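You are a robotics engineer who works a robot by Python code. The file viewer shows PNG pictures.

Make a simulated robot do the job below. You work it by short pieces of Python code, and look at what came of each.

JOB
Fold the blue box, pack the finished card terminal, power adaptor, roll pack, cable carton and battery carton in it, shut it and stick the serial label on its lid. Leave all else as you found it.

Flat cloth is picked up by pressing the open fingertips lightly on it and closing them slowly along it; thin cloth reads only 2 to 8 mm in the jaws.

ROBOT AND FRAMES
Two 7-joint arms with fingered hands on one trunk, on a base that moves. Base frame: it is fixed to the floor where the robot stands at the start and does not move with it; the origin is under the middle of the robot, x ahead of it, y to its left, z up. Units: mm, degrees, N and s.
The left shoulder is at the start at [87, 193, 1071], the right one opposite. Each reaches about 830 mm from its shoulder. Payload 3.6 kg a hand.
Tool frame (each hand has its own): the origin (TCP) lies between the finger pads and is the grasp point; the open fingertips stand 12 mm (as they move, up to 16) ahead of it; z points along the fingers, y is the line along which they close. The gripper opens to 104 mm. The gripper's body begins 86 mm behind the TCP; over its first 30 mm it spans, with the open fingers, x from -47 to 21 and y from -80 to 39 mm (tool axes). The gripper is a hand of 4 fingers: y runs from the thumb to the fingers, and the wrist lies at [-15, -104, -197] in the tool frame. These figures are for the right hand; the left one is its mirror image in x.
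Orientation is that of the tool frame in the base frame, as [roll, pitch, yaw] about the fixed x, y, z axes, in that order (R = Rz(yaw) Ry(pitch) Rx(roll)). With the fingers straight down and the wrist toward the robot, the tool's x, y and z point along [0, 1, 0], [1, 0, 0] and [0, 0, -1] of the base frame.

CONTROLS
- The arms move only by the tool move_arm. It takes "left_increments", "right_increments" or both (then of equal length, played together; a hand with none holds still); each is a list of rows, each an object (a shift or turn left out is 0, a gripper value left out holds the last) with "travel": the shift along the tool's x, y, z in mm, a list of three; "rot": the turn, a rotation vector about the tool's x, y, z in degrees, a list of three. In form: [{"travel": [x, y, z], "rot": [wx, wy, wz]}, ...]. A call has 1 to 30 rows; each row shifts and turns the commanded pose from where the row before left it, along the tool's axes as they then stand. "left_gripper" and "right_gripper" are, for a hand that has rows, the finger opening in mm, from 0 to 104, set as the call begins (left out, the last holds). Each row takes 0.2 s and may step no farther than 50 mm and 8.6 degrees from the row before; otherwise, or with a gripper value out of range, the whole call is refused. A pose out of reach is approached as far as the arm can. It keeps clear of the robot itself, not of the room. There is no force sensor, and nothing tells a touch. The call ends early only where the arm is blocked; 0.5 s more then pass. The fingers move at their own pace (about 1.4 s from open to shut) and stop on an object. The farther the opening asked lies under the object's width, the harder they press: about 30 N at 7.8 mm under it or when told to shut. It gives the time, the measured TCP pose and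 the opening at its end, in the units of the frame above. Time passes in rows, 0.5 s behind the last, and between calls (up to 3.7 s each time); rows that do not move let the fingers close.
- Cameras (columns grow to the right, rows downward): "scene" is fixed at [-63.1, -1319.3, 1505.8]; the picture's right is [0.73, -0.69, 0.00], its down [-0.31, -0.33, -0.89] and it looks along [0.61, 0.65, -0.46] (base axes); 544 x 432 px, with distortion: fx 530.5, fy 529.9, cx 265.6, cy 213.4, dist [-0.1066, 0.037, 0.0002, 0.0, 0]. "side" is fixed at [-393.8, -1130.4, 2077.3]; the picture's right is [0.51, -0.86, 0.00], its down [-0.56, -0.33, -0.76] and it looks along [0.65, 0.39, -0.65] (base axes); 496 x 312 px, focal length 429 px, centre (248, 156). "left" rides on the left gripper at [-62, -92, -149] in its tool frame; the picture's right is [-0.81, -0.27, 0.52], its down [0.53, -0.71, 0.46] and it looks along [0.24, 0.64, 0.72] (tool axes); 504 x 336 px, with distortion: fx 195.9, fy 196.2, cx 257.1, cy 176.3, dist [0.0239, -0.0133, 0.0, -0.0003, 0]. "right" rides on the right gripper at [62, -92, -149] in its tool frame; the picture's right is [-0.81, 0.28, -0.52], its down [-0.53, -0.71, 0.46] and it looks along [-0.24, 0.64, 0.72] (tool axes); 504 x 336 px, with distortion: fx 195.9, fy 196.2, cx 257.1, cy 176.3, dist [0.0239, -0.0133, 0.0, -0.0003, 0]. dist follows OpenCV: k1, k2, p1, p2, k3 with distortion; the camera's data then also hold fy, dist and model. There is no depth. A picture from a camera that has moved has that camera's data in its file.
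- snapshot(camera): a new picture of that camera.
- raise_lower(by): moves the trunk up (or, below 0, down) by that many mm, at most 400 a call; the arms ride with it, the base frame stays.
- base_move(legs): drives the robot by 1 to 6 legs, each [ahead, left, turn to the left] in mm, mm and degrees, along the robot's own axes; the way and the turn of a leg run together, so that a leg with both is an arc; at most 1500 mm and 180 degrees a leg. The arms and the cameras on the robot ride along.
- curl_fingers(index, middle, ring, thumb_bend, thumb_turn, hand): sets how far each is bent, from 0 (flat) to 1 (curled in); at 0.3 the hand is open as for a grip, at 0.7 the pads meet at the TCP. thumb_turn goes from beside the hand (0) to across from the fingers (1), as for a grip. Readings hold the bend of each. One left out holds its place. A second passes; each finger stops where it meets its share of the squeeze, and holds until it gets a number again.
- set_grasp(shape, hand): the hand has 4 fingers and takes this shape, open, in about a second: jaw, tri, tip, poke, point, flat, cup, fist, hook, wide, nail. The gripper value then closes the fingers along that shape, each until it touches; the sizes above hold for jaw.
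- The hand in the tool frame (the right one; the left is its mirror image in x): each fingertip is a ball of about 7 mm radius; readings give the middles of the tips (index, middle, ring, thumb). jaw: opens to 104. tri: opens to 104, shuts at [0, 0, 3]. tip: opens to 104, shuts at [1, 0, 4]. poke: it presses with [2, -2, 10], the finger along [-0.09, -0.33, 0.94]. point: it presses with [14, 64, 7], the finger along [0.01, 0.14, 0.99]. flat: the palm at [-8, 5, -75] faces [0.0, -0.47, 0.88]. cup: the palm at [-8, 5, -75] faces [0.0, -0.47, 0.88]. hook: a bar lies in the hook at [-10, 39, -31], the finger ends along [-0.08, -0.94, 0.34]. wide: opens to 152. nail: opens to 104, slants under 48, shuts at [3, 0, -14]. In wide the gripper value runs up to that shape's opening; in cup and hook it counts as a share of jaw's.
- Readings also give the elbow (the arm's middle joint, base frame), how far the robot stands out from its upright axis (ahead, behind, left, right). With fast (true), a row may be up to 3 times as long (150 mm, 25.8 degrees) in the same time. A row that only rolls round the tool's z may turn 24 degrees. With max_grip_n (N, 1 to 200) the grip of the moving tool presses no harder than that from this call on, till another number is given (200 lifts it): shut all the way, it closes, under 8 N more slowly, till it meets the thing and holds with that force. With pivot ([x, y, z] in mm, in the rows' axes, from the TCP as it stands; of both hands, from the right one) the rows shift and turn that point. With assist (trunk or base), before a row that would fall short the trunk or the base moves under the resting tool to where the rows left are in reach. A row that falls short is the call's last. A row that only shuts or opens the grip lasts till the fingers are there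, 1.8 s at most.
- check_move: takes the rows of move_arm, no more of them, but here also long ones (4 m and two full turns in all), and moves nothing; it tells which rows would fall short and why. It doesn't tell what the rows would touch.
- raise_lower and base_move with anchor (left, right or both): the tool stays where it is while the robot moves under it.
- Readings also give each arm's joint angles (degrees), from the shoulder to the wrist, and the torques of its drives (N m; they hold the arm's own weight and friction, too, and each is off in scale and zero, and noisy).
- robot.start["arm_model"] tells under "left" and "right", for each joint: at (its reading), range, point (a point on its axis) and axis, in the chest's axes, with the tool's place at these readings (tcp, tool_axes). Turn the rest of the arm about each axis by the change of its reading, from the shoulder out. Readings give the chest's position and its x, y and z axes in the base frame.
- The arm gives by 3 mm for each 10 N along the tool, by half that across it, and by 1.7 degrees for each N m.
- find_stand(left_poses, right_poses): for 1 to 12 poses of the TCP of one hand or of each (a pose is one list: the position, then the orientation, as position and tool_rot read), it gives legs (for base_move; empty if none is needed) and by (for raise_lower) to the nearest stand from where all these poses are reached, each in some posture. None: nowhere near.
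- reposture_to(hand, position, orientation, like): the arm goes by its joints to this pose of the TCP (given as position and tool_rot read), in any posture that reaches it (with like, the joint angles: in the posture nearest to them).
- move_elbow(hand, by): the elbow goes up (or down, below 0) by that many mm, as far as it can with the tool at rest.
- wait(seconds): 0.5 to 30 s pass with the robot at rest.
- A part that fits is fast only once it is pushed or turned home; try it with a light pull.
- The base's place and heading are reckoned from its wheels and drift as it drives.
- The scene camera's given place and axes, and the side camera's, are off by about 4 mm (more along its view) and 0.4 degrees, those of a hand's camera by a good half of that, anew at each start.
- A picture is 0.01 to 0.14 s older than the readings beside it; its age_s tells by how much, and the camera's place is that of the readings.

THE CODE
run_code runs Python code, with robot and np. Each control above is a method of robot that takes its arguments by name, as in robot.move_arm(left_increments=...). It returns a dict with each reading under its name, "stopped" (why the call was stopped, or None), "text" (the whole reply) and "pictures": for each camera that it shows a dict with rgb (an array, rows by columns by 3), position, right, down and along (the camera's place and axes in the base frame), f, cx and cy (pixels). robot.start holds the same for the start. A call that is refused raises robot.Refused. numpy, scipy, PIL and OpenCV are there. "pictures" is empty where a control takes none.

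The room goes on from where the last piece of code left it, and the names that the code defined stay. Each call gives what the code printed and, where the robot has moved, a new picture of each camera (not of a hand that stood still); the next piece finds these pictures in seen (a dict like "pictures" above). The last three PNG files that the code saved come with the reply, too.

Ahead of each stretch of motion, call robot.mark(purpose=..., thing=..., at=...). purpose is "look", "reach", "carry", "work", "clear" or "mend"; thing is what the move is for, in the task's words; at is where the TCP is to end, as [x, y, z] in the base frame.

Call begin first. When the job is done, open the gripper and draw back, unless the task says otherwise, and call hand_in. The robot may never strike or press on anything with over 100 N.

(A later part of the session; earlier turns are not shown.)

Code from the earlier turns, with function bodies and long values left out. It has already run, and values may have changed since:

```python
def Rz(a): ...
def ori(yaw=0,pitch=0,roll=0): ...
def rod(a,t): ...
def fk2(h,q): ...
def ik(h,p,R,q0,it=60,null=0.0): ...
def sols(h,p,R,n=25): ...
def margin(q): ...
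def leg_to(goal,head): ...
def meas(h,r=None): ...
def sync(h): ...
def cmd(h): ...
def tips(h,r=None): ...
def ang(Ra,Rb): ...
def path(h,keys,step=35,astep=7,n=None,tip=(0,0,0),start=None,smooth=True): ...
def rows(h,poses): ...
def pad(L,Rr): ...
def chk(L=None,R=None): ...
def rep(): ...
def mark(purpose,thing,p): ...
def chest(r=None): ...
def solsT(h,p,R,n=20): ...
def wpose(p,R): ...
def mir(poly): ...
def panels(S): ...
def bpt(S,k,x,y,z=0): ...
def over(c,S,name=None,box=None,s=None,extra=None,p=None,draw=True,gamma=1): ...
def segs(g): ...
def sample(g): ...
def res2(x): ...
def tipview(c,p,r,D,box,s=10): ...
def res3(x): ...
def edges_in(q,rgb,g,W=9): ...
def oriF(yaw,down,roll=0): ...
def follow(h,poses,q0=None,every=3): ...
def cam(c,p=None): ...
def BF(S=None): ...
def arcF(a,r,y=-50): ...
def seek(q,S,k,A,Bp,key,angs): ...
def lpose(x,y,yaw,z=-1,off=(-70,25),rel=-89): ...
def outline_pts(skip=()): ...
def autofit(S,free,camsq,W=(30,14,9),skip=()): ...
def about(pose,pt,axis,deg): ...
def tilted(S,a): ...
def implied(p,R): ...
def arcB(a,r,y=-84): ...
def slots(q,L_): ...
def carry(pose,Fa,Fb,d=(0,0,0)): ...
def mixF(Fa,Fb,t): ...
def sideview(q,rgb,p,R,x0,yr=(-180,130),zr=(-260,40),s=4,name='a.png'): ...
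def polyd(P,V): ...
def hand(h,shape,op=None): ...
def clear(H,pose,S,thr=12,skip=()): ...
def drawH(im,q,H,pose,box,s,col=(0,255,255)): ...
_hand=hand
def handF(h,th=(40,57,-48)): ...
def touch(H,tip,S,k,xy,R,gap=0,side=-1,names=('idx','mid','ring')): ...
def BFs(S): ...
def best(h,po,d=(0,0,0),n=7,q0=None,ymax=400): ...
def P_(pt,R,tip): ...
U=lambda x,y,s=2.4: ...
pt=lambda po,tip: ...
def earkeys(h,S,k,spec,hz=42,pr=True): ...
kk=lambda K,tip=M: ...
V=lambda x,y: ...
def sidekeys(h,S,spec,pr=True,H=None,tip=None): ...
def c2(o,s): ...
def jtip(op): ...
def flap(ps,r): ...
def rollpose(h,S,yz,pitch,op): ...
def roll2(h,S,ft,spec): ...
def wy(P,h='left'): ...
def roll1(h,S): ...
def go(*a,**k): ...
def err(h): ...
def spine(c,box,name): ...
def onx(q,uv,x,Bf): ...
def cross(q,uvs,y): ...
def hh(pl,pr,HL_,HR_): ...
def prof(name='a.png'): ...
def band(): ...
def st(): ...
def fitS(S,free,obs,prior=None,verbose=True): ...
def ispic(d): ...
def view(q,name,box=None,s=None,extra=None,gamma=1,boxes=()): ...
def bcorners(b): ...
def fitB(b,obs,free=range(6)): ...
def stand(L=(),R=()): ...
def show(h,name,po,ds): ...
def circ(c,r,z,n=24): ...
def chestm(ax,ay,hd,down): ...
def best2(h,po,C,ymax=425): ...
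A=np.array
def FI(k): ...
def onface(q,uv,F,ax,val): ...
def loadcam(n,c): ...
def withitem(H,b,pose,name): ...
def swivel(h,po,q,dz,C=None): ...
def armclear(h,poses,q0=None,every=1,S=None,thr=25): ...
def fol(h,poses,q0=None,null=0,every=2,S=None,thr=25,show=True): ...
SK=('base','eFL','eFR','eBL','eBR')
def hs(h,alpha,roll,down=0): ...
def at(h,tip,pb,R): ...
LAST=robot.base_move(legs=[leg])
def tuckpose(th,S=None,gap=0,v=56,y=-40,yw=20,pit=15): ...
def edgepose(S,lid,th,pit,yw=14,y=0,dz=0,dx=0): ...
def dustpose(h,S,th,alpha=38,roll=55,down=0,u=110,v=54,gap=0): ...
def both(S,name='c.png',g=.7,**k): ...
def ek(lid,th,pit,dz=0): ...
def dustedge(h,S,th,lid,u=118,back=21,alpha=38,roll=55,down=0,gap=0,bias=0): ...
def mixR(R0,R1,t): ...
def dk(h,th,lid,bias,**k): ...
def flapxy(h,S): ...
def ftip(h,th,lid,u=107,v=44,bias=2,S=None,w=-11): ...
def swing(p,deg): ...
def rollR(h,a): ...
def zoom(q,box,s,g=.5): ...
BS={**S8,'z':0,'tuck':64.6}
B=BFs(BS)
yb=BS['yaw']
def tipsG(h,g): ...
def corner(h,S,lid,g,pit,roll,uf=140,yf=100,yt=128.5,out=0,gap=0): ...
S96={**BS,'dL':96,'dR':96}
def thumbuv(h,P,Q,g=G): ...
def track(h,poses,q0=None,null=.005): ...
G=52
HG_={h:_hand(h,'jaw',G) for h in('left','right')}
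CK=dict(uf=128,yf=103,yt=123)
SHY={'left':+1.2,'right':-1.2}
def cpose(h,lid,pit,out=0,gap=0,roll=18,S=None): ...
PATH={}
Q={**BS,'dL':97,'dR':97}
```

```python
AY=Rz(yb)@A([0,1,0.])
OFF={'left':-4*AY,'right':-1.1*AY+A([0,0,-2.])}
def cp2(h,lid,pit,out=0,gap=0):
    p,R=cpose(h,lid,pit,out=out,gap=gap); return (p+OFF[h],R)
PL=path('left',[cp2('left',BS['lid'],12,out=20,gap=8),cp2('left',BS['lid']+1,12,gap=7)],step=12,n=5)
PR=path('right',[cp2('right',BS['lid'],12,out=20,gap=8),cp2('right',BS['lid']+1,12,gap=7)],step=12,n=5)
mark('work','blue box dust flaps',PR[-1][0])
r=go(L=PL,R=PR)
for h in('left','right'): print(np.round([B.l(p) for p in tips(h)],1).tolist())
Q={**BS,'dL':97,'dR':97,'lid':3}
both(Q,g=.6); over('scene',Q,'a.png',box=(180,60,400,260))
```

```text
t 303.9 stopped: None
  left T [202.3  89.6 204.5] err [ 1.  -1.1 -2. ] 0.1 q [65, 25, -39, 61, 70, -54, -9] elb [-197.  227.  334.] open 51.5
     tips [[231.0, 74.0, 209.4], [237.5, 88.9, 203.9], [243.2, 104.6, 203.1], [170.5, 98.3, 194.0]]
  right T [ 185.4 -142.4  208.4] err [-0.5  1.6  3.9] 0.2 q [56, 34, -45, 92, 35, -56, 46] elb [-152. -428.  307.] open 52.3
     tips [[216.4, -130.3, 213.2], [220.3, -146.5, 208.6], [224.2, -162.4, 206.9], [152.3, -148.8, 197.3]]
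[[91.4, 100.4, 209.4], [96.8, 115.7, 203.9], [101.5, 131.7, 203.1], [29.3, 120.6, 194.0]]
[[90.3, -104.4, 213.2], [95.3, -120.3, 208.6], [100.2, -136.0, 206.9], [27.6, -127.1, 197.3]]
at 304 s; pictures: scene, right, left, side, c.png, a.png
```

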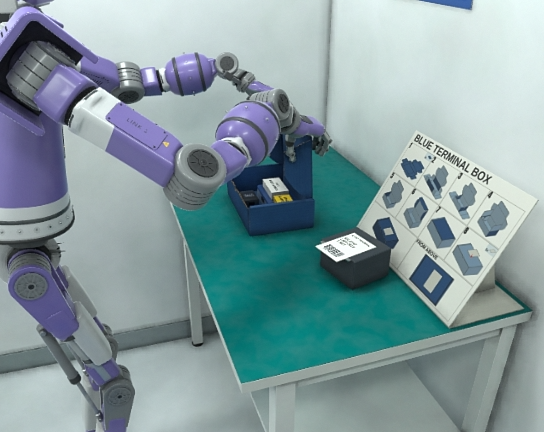

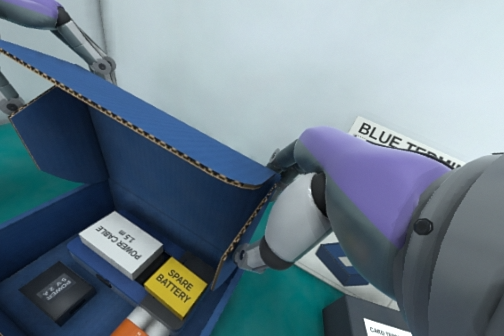

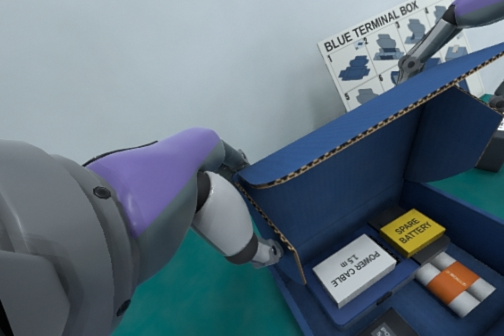

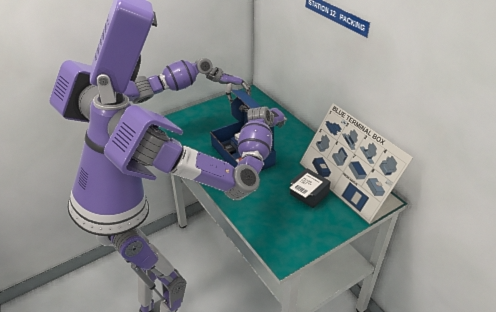

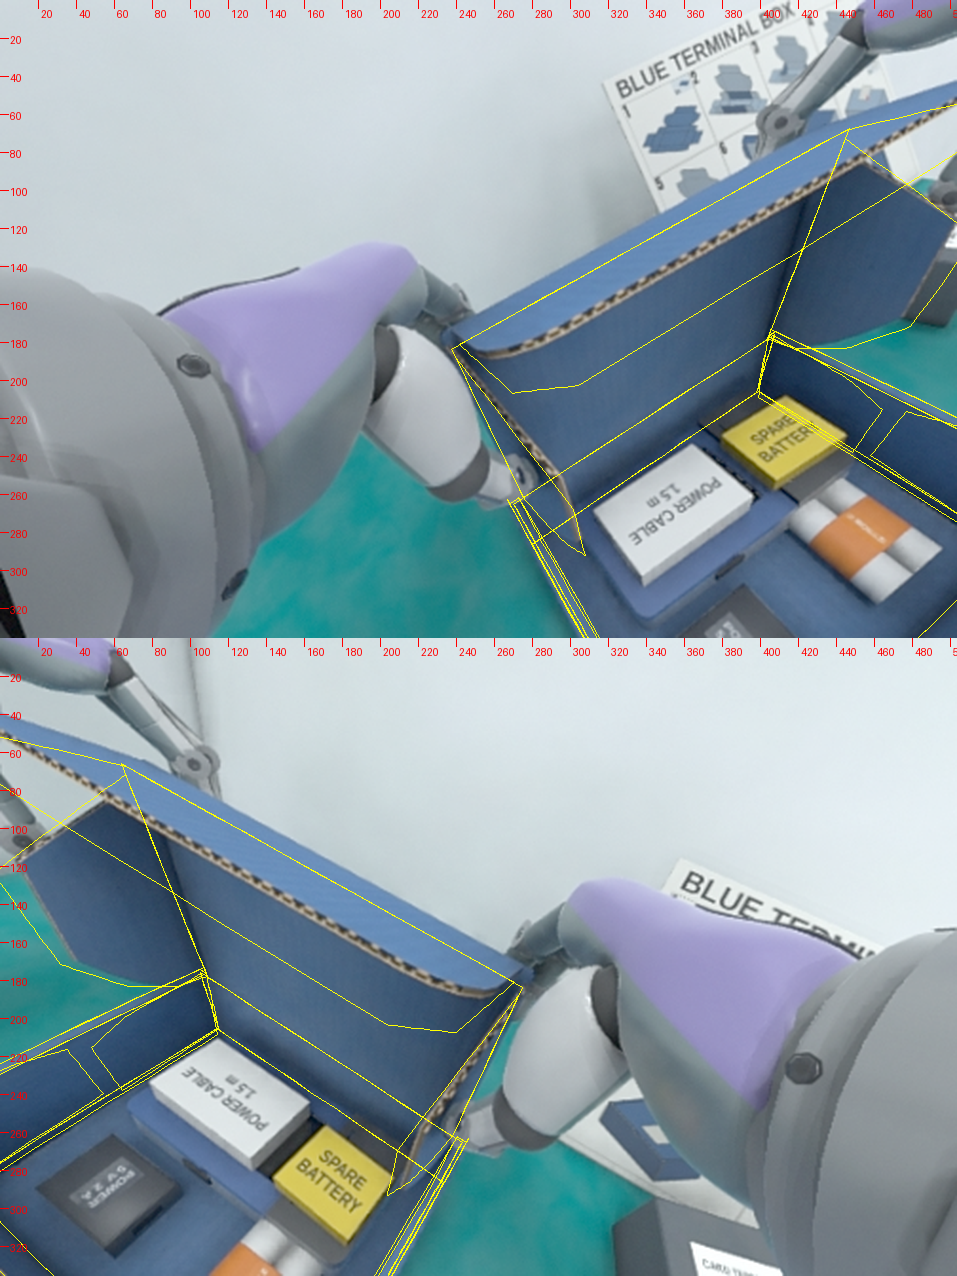

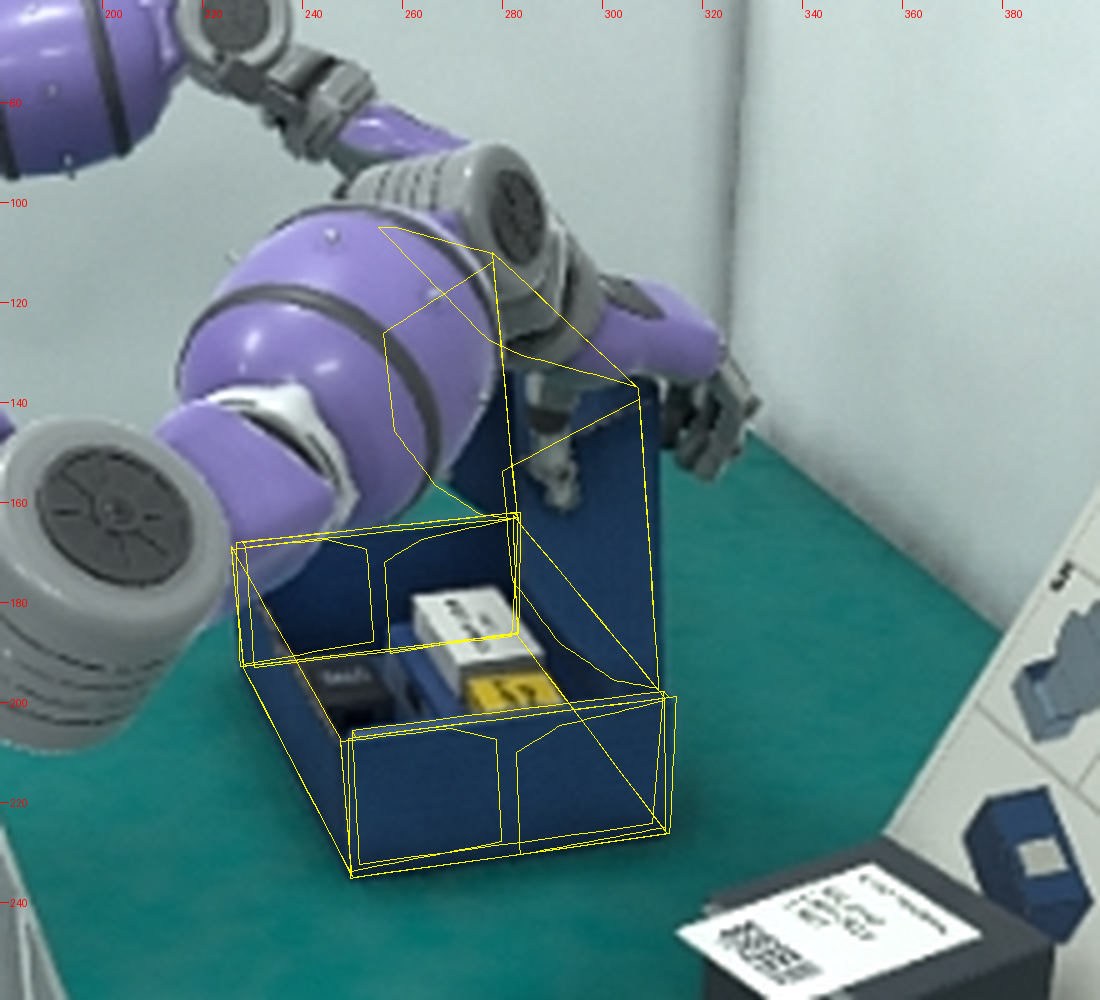

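```python
ql=cam('left'); qr=cam('right')
Q={**BS,'dL':97,'dR':93,'lid':-1.5}
over('left',Q,'a.png',box=(220,60,504,320),gamma=.5,draw=False)
over('right',Q,'b.png',box=(0,60,284,320),gamma=.5,draw=False)
both(Q,g=.55)
```

```text
at 304 s; pictures: a.png, b.png, c.png
```

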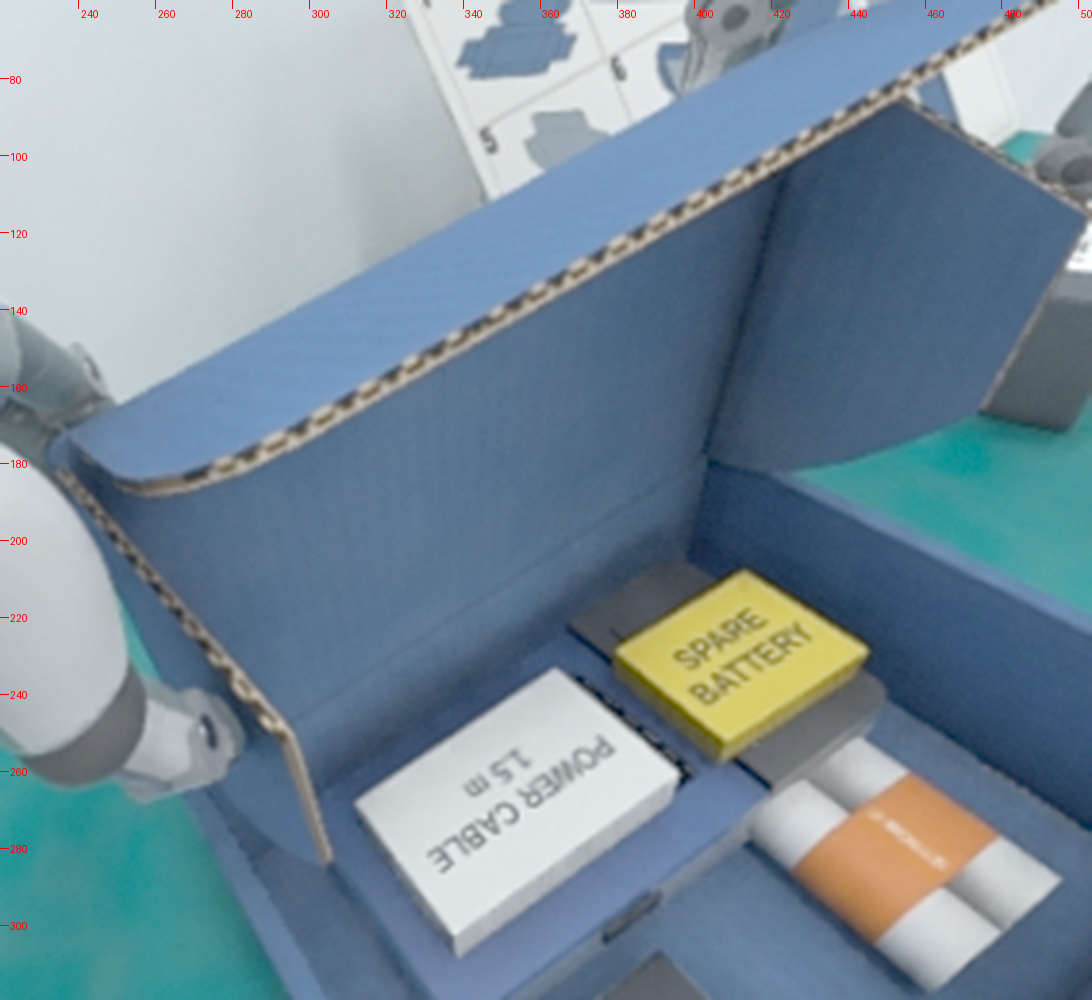

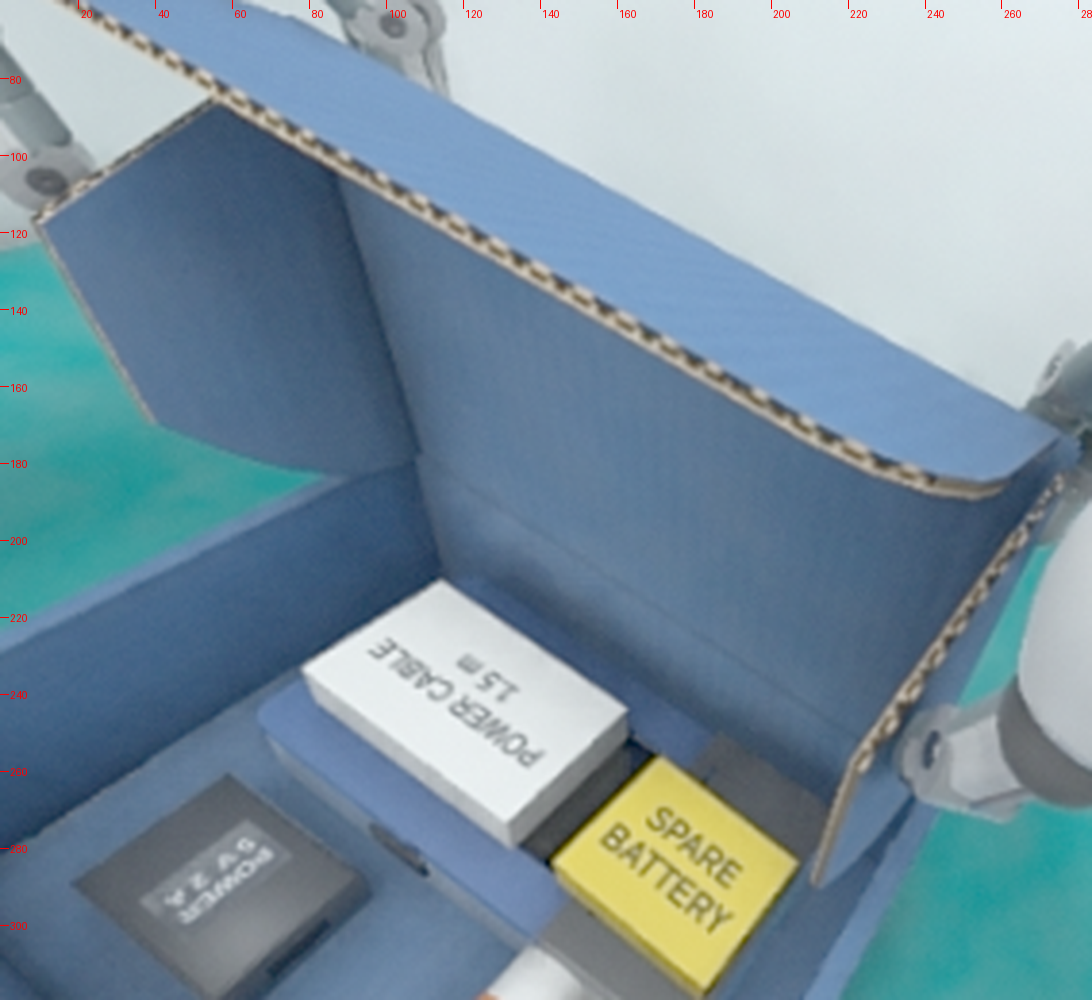

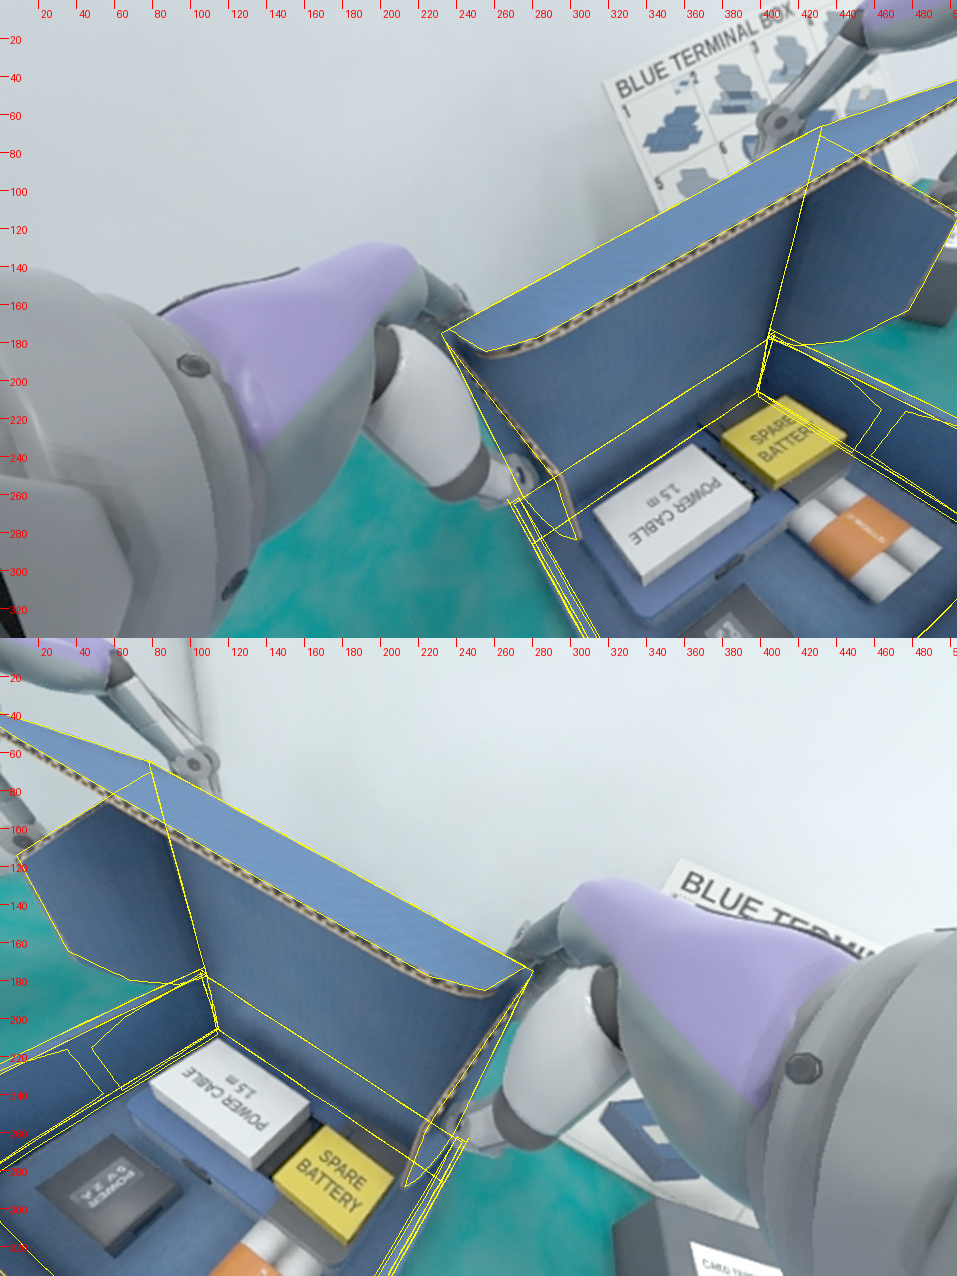

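```python
OFF={'left':-3.3*AY+A([0,0,1.]),'right':1.0*AY+A([0,0,-3.])}
seq=[(2,13,2),(10,17,0),(20,23,0),(31,29,0)]
PL=path('left',[cp2('left',l,p,gap=g) for l,p,g in seq],n=6); PR=path('right',[cp2('right',l,p,gap=g) for l,p,g in seq],n=6)
mark('work','blue box lid',PR[-1][0])
r=go(L=PL,R=PR)
for h in('left','right'): print(np.round([B.l(p) for p in tips(h)],1).tolist())
Q={**BS,'dL':98,'dR':97,'lid':31}
both(Q,g=.55); over('scene',Q,'a.png',box=(180,60,400,260))
```

```text
t 305.6 stopped: None
  left T [132.4  97.6 180.7] err [1.1 1.2 0. ] 0.3 q [41, 37, -30, 86, 77, -35, -18] elb [-302.  274.  273.] open 53.3
     tips [[160.2, 81.6, 195.8], [166.3, 96.5, 190.2], [172.5, 111.9, 189.8], [104.7, 104.9, 162.4]]
  right T [ 116.5 -137.8  178.9] err [ 0.6 -0.2  2.2] 0.3 q [33, 38, -41, 111, 5, -43, 59] elb [-237. -463.  252.] open 52.4
     tips [[144.4, -125.3, 193.0], [150.0, -141.2, 188.9], [154.7, -156.9, 187.7], [87.0, -141.0, 159.2]]
[[20.2, 103.3, 195.8], [25.3, 118.5, 190.2], [30.5, 134.3, 189.8], [-36.8, 122.9, 162.4]]
[[18.1, -104.2, 193.0], [24.8, -119.7, 188.9], [30.6, -135.1, 187.7], [-38.1, -123.7, 159.2]]
at 306 s; pictures: scene, right, left, side, c.png, a.png
```

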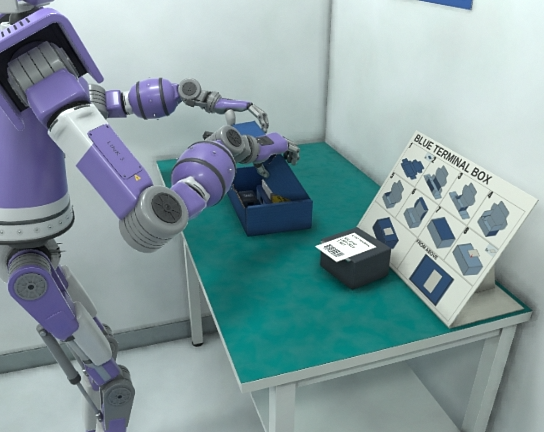

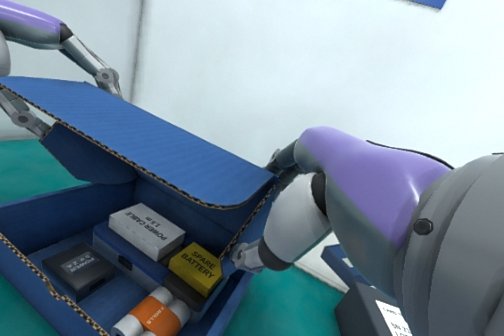

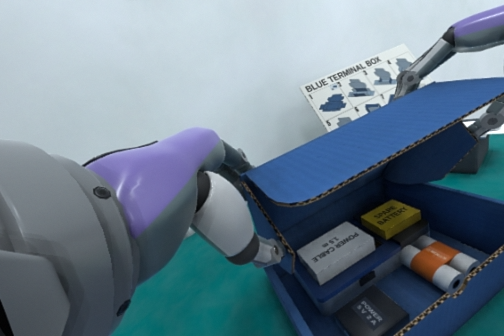

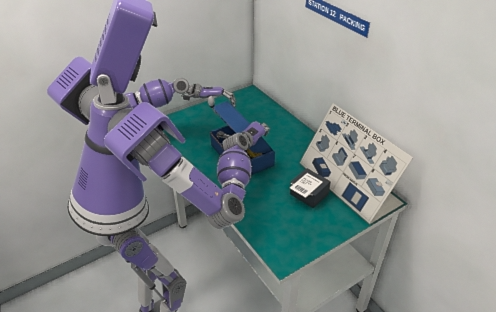

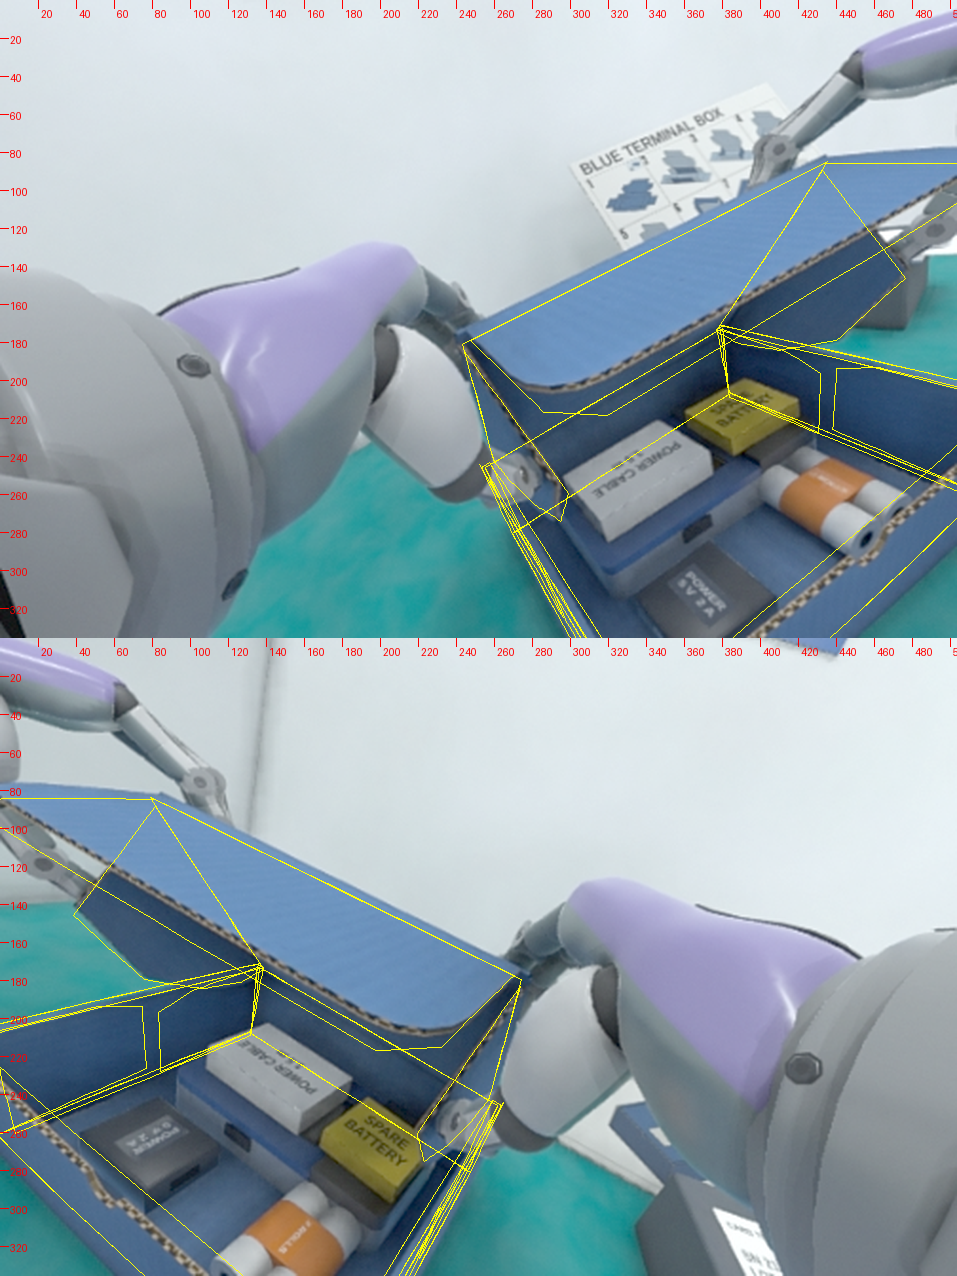

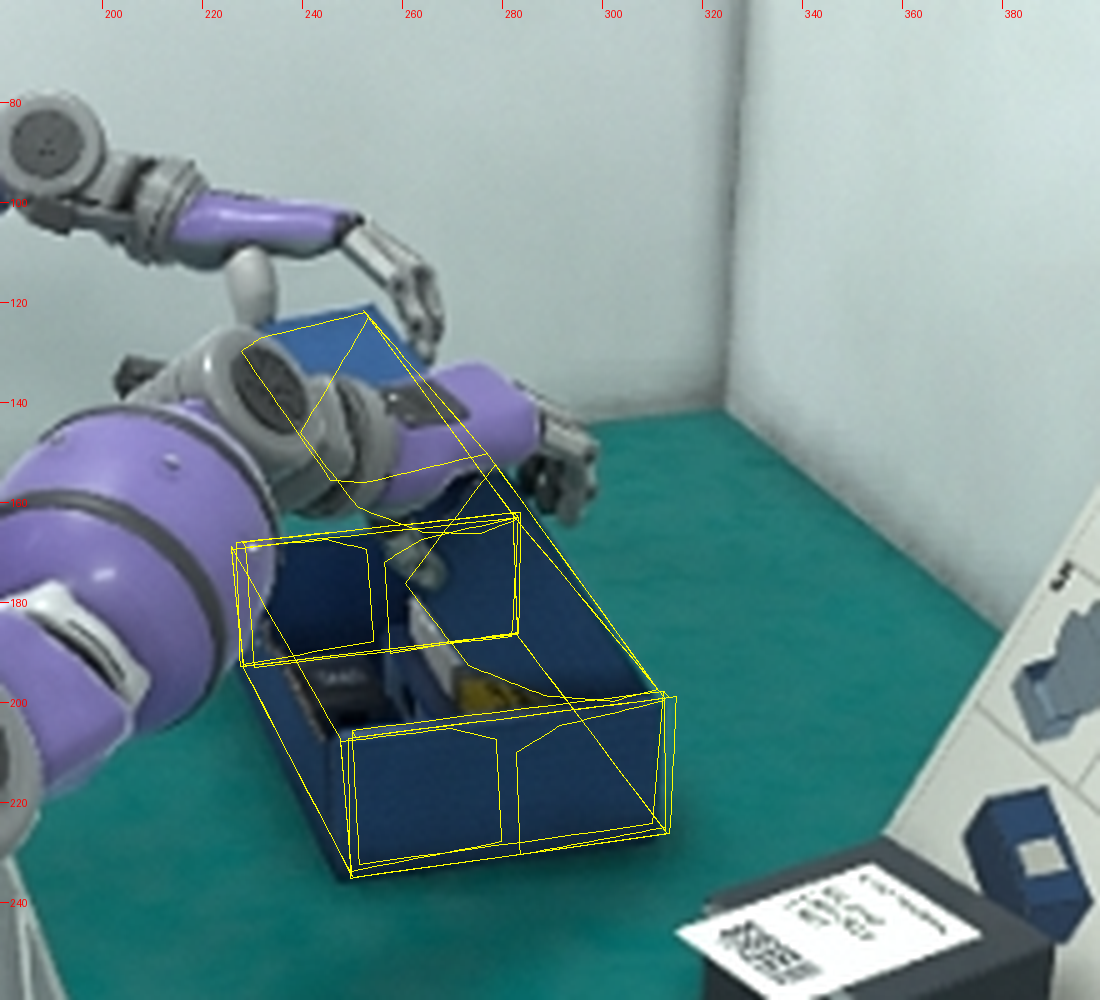

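```python
ql=cam('left'); qr=cam('right'); qs=cam('scene')
over('left',None,'a.png',box=(220,76,504,336),gamma=.45)
over('right',None,'b.png',box=(0,76,284,336),gamma=.45)
over('scene',None,'c.png',box=(215,110,335,250),gamma=.6)
```

```text
at 306 s; pictures: a.png, b.png, c.png
```

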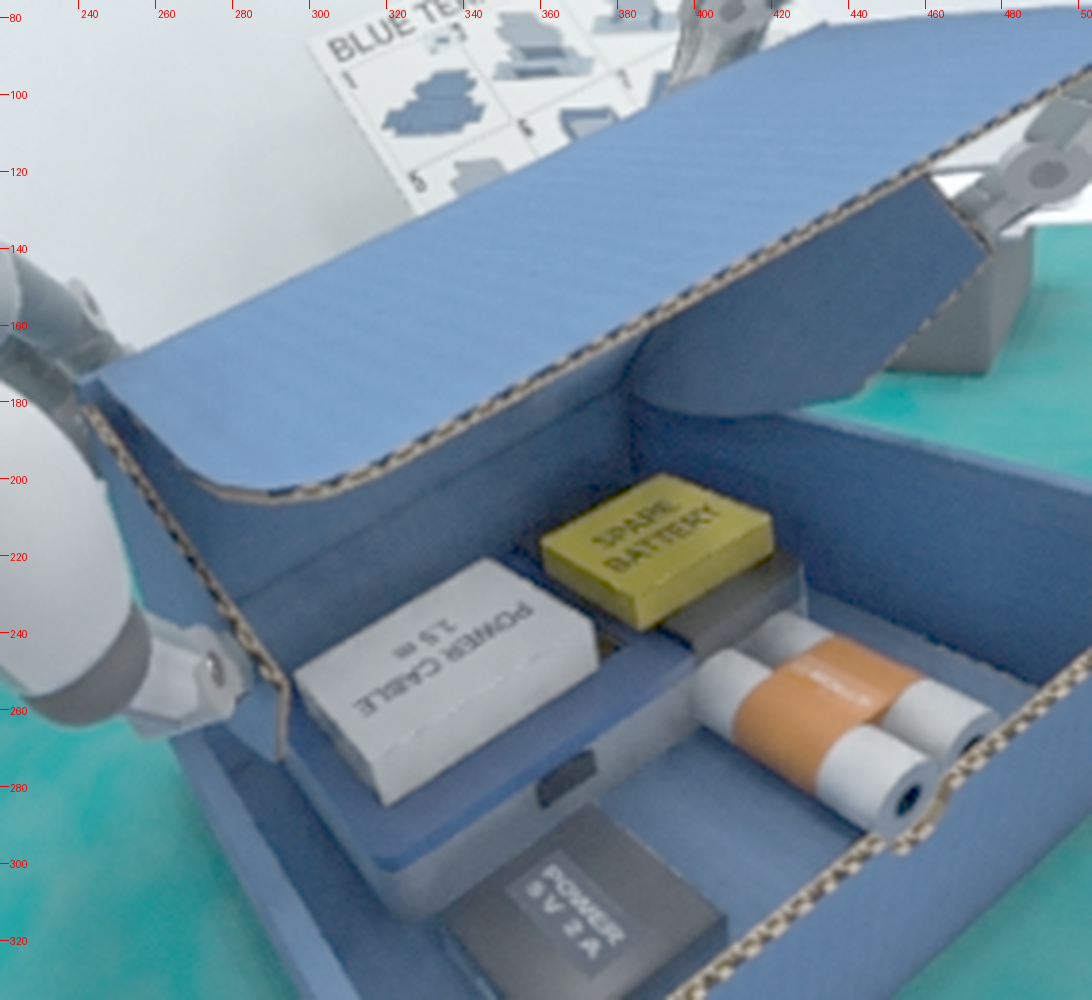

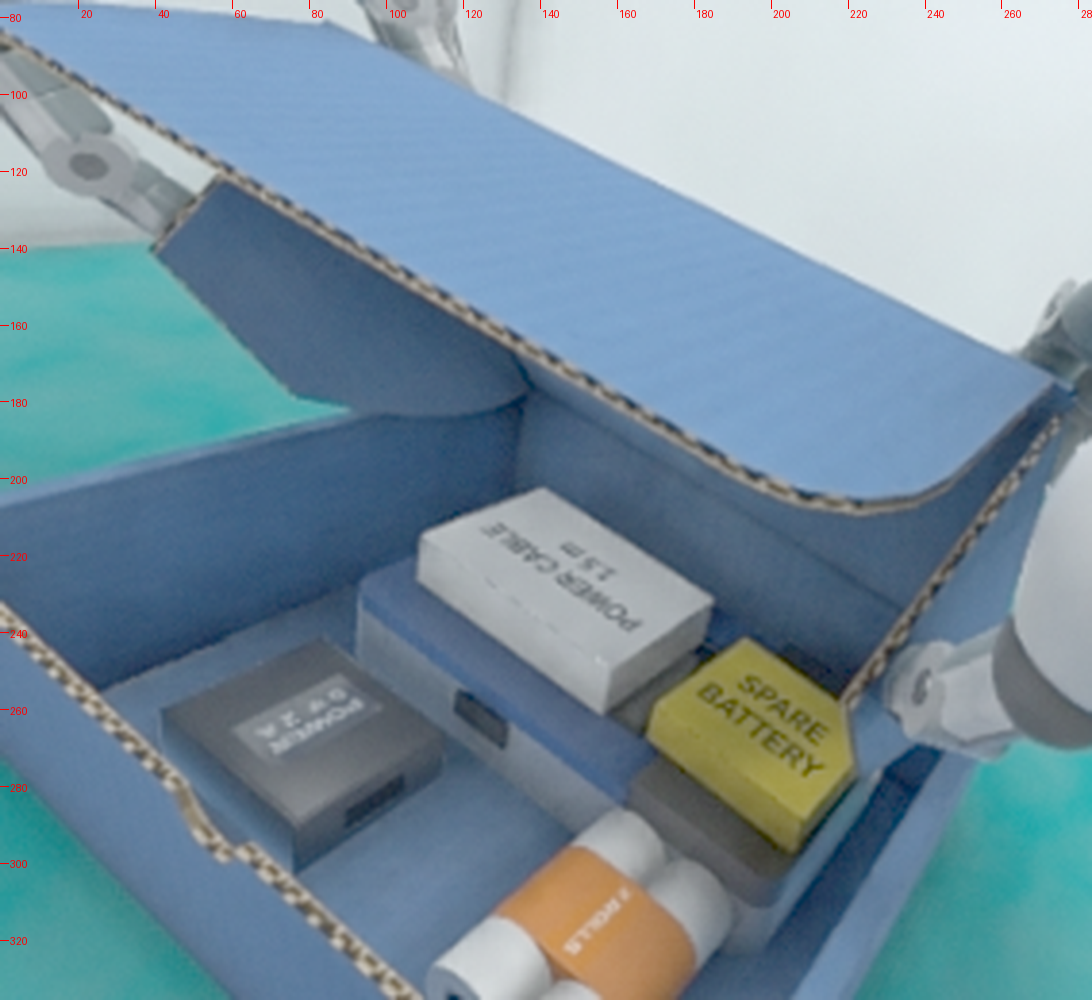

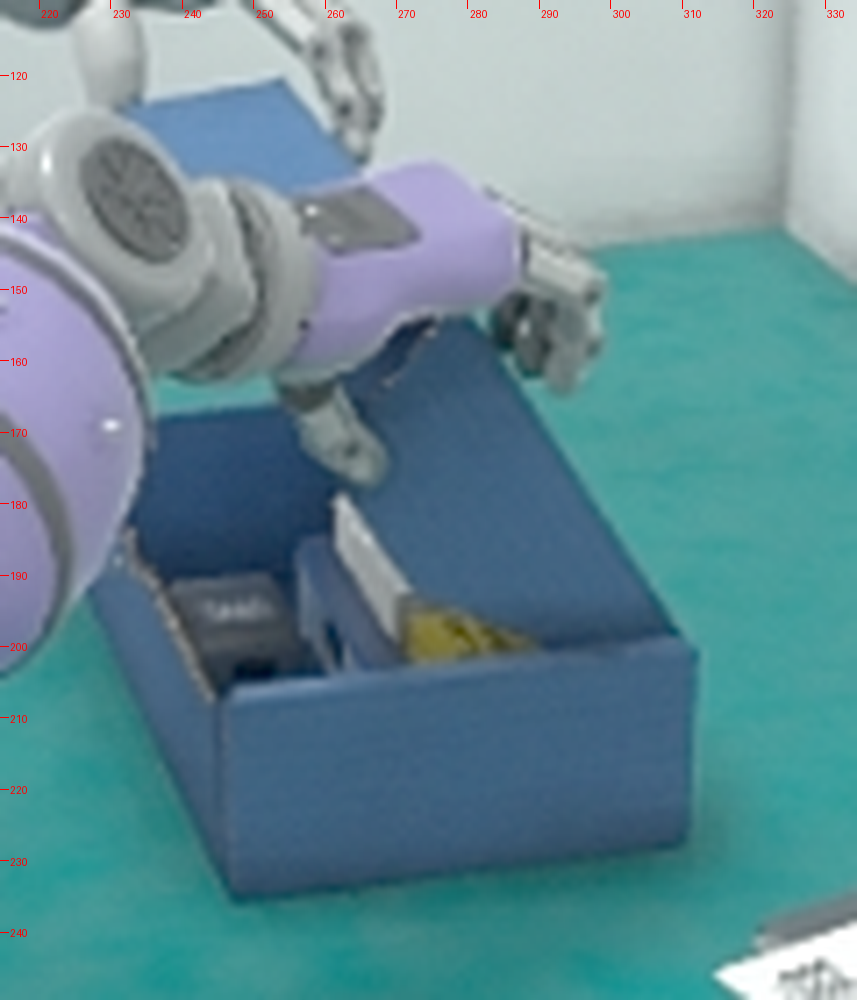

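```python
a_=c2((220,76),3.846); b_=c2((0,76),3.846); s2=c2((215,110),7.143)
FT=((-167,-120,-1.2),(-167,120,-1.2)); TEm=((412,-100,-1.2),(412,100,-1.2))
obs=[(ql,'dL',(303,193.5,-1.2),a_(284,688)),(ql,'dL',(243,193.5,-1.2),a_(279,757)),(ql,'dL',(330,122,-1.2),a_(88,408)),(ql,'dR',(303,-193.5,-1.2),a_(987,252)),(ql,'dR',(243,-193.5,-1.2),a_(864,388)),(ql,'lid',(335.5,-122,-2.5),a_(826,22)),
(qr,'dR',(303,-193.5,-1.2),b_(843,700)),(qr,'dR',(330,-122,-1.2),b_(1056,420)),(qr,'dL',(303,193.5,-1.2),b_(154,250)),(qr,'dL',(243,193.5,-1.2),b_(293,394)),(qr,'lid',(335.5,122,-2.5),b_(324,20)),
(ql,'tuck',TEm,a_(600,346)),(qr,'tuck',TEm,b_(500,335)),(ql,'F',FT,a_(720,968)),(ql,'F',FT,a_(1040,703)),(qr,'F',FT,b_(50,655)),(qr,'F',FT,b_(360,953)),
(qs,'SR',(-88,-133,-2),s2(233,898)),(qs,'SR',(88,-133,-2),s2(688,843)),(qs,'SR',(88,-214,-2),s2(696,652)),(qs,'lid',(335.5,122,-2.5),s2(284,79))]
S9=fitS({**BS,'x':126,'dL':98,'dR':97,'lid':28},['x','y','z','yaw','B','lid','dL','dR','tuck','F'],obs)
both(S9,g=.55)
for h in('left','right'): print(h,clear(HG_[h],meas(h),S9,thr=10,skip=SK))
```

```text
{'x': 127.4, 'y': -20.3, 'z': -0.1, 'yaw': -5.0, 'B': 90.4, 'lid': 31.9, 'dL': 97.6, 'dR': 98.0, 'tuck': 62.3, 'F': 87.0} res [0.5, 1.1, 0.2, -0.3, -1.4, -0.7, 2.8, 1.7, -1.0, 1.2, -0.5, -0.3, -0.3, 0.7, 1.7, -3.4, 0.0, 0.8, -0.4, -1.2, 1.9, 0.1, 0.8, -0.8, 0.1, 0.2, 0.0, -0.4, -0.7, 0.5, 0.2, -0.2, 0.4, -0.8, 0.2, -0.5]
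left ['idx-lid -2@296,103', 'mid-lid 0@289,119', 'ring-lid 8@281,134', 'mid-dL 2@289,112', 'ring-dL 8@281,108', 'thumb-dL -2@297,179']
right ['idx-lid -0@292,-102', 'mid-lid 3@284,-117', 'ring-lid 9@277,-132', 'mid-dR 6@284,-110', 'ring-dR 10@277,-104', 'thumb-dR -1@293,-175']
at 306 s; pictures: c.png
```

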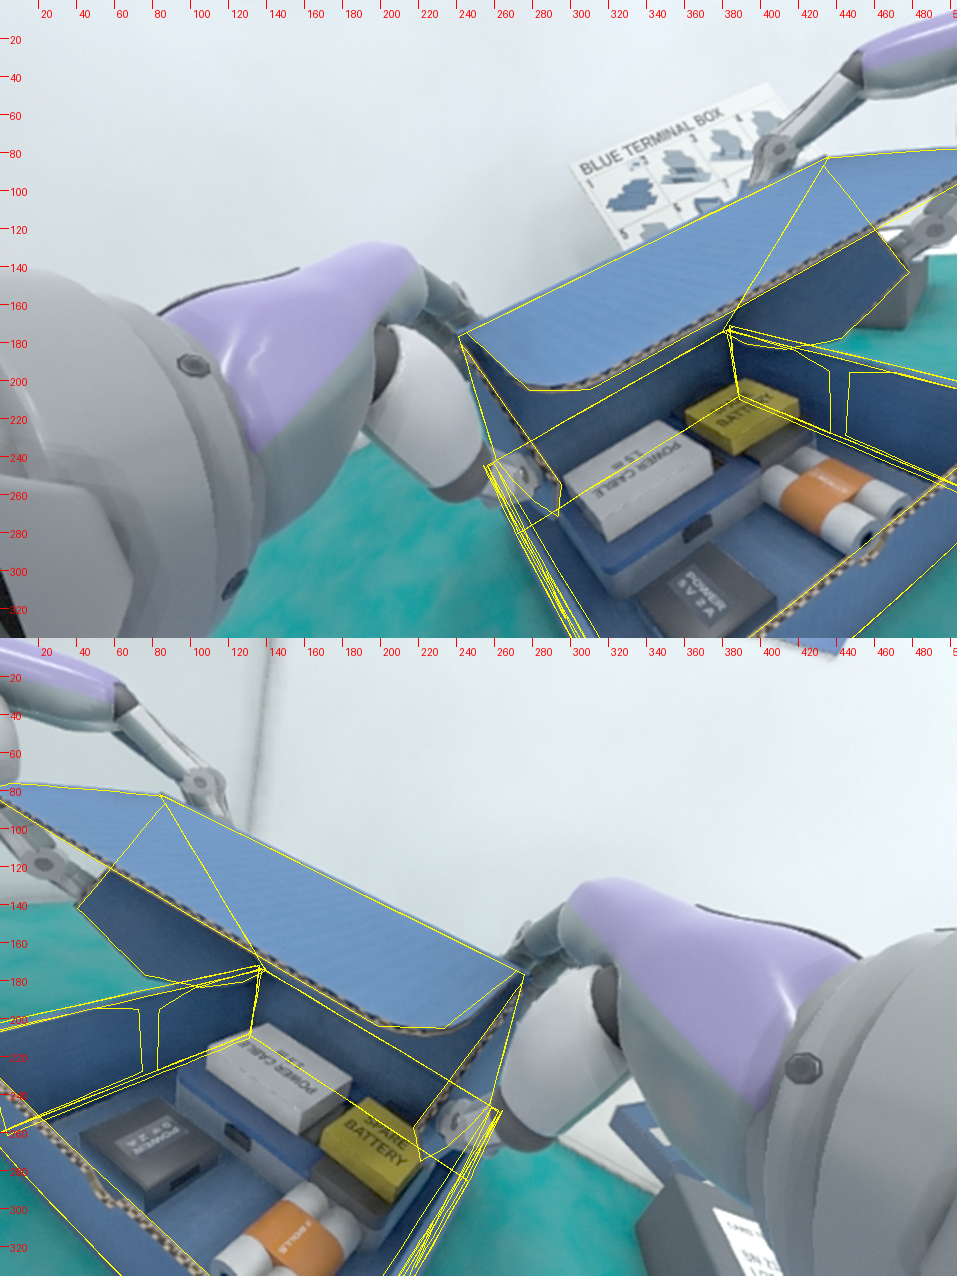

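```python
BS={**S9,'z':0,'B':92,'lid':30.3,'x':128.5}; B=BFs(BS); yb=BS['yaw']; AY=Rz(yb)@A([0,1,0.])
HG=bpt(BS,'lid',167,0)
def swingpose(h,deg,dp,out=0):
    s=1 if h=='left' else -1; ti=tipsG(h,G)[0]; p,R=cmd(h); R2=rod(AY,np.radians(-dp))@R
    return (swing(p+R@ti,deg)+s*out*AY-R2@ti,R2)
PL=[swingpose('left',d,d*.62,d*.09) for d in (5.5,11,16.5,22)]; PR=[swingpose('right',d,d*.62,d*.09) for d in (5.5,11,16.5,22)]
Q={**BS,'lid':52.3}
for h,P in(('left',PL),('right',PR)): print(thumbuv(h,P[-1],Q,G),clear(HG_[h],P[-1],Q,thr=10,skip=SK)); fol(h,P,null=.005,every=3)
mark('work','blue box lid',PR[-1][0])
r=go(L=PL,R=PR)
both(Q,g=.55); over('scene',Q,'a.png',box=(180,80,400,280))
```

```text
[139.0, 55.0, -8.0] ['idx-lid -2@295,104', 'mid-lid -1@288,119', 'ring-lid 7@281,134', 'mid-dL 1@288,113', 'ring-dL 7@281,110', 'thumb-dL -2@306,177']
    0 [122.  98. 172.] [37, 37, -29, 88, 80, -31, -23] [-318.  274.  262.] [] 
    3 [ 98. 101. 143.] [25, 33, -21, 88, 100, -26, -55] [-360.  254.  229.] [] 
  max |elbow y| 274 end [25, 33, -21, 88, 100, -26, -55] [-360.  254.  229.]
[133.0, -53.0, -11.0] ['idx-lid -1@290,-104', 'mid-lid 1@282,-119', 'ring-lid 8@274,-134', 'mid-dR 3@282,-111', 'ring-dR 8@274,-107', 'thumb-dR 1@300,-175']
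    0 [ 107. -137.  169.] [29, 37, -40, 112, -2, -40, 60] [-253. -460.  240.] [] 
    3 [  83. -137.  141.] [15, 30, -33, 110, -25, -27, 64] [-313. -439.  205.] [] 
  max |elbow y| 460 end [15, 30, -33, 110, -25, -27, 64] [-313. -439.  205.]
t 306.9 stopped: None
  left T [ 97.4 102.8 142.3] err [-0.2  1.5 -0.4] 0.1 q [24, 32, -19, 87, 100, -27, -57] elb [-359.  251.  227.] open 52.9
     tips [[119.8, 87.4, 164.0], [128.9, 101.9, 160.9], [134.4, 117.3, 160.1], [76.0, 111.7, 116.6]]
  right T [  85.8 -136.7  140.7] err [ 2.8 -0.1 -0.1] 0.2 q [15, 30, -33, 110, -25, -27, 63] elb [-314. -436.  200.] open 50.2
     tips [[110.0, -124.1, 159.6], [116.1, -139.9, 158.4], [120.8, -155.7, 158.7], [64.6, -140.3, 116.4]]
at 307 s; pictures: scene, right, left, side, c.png, a.png
```

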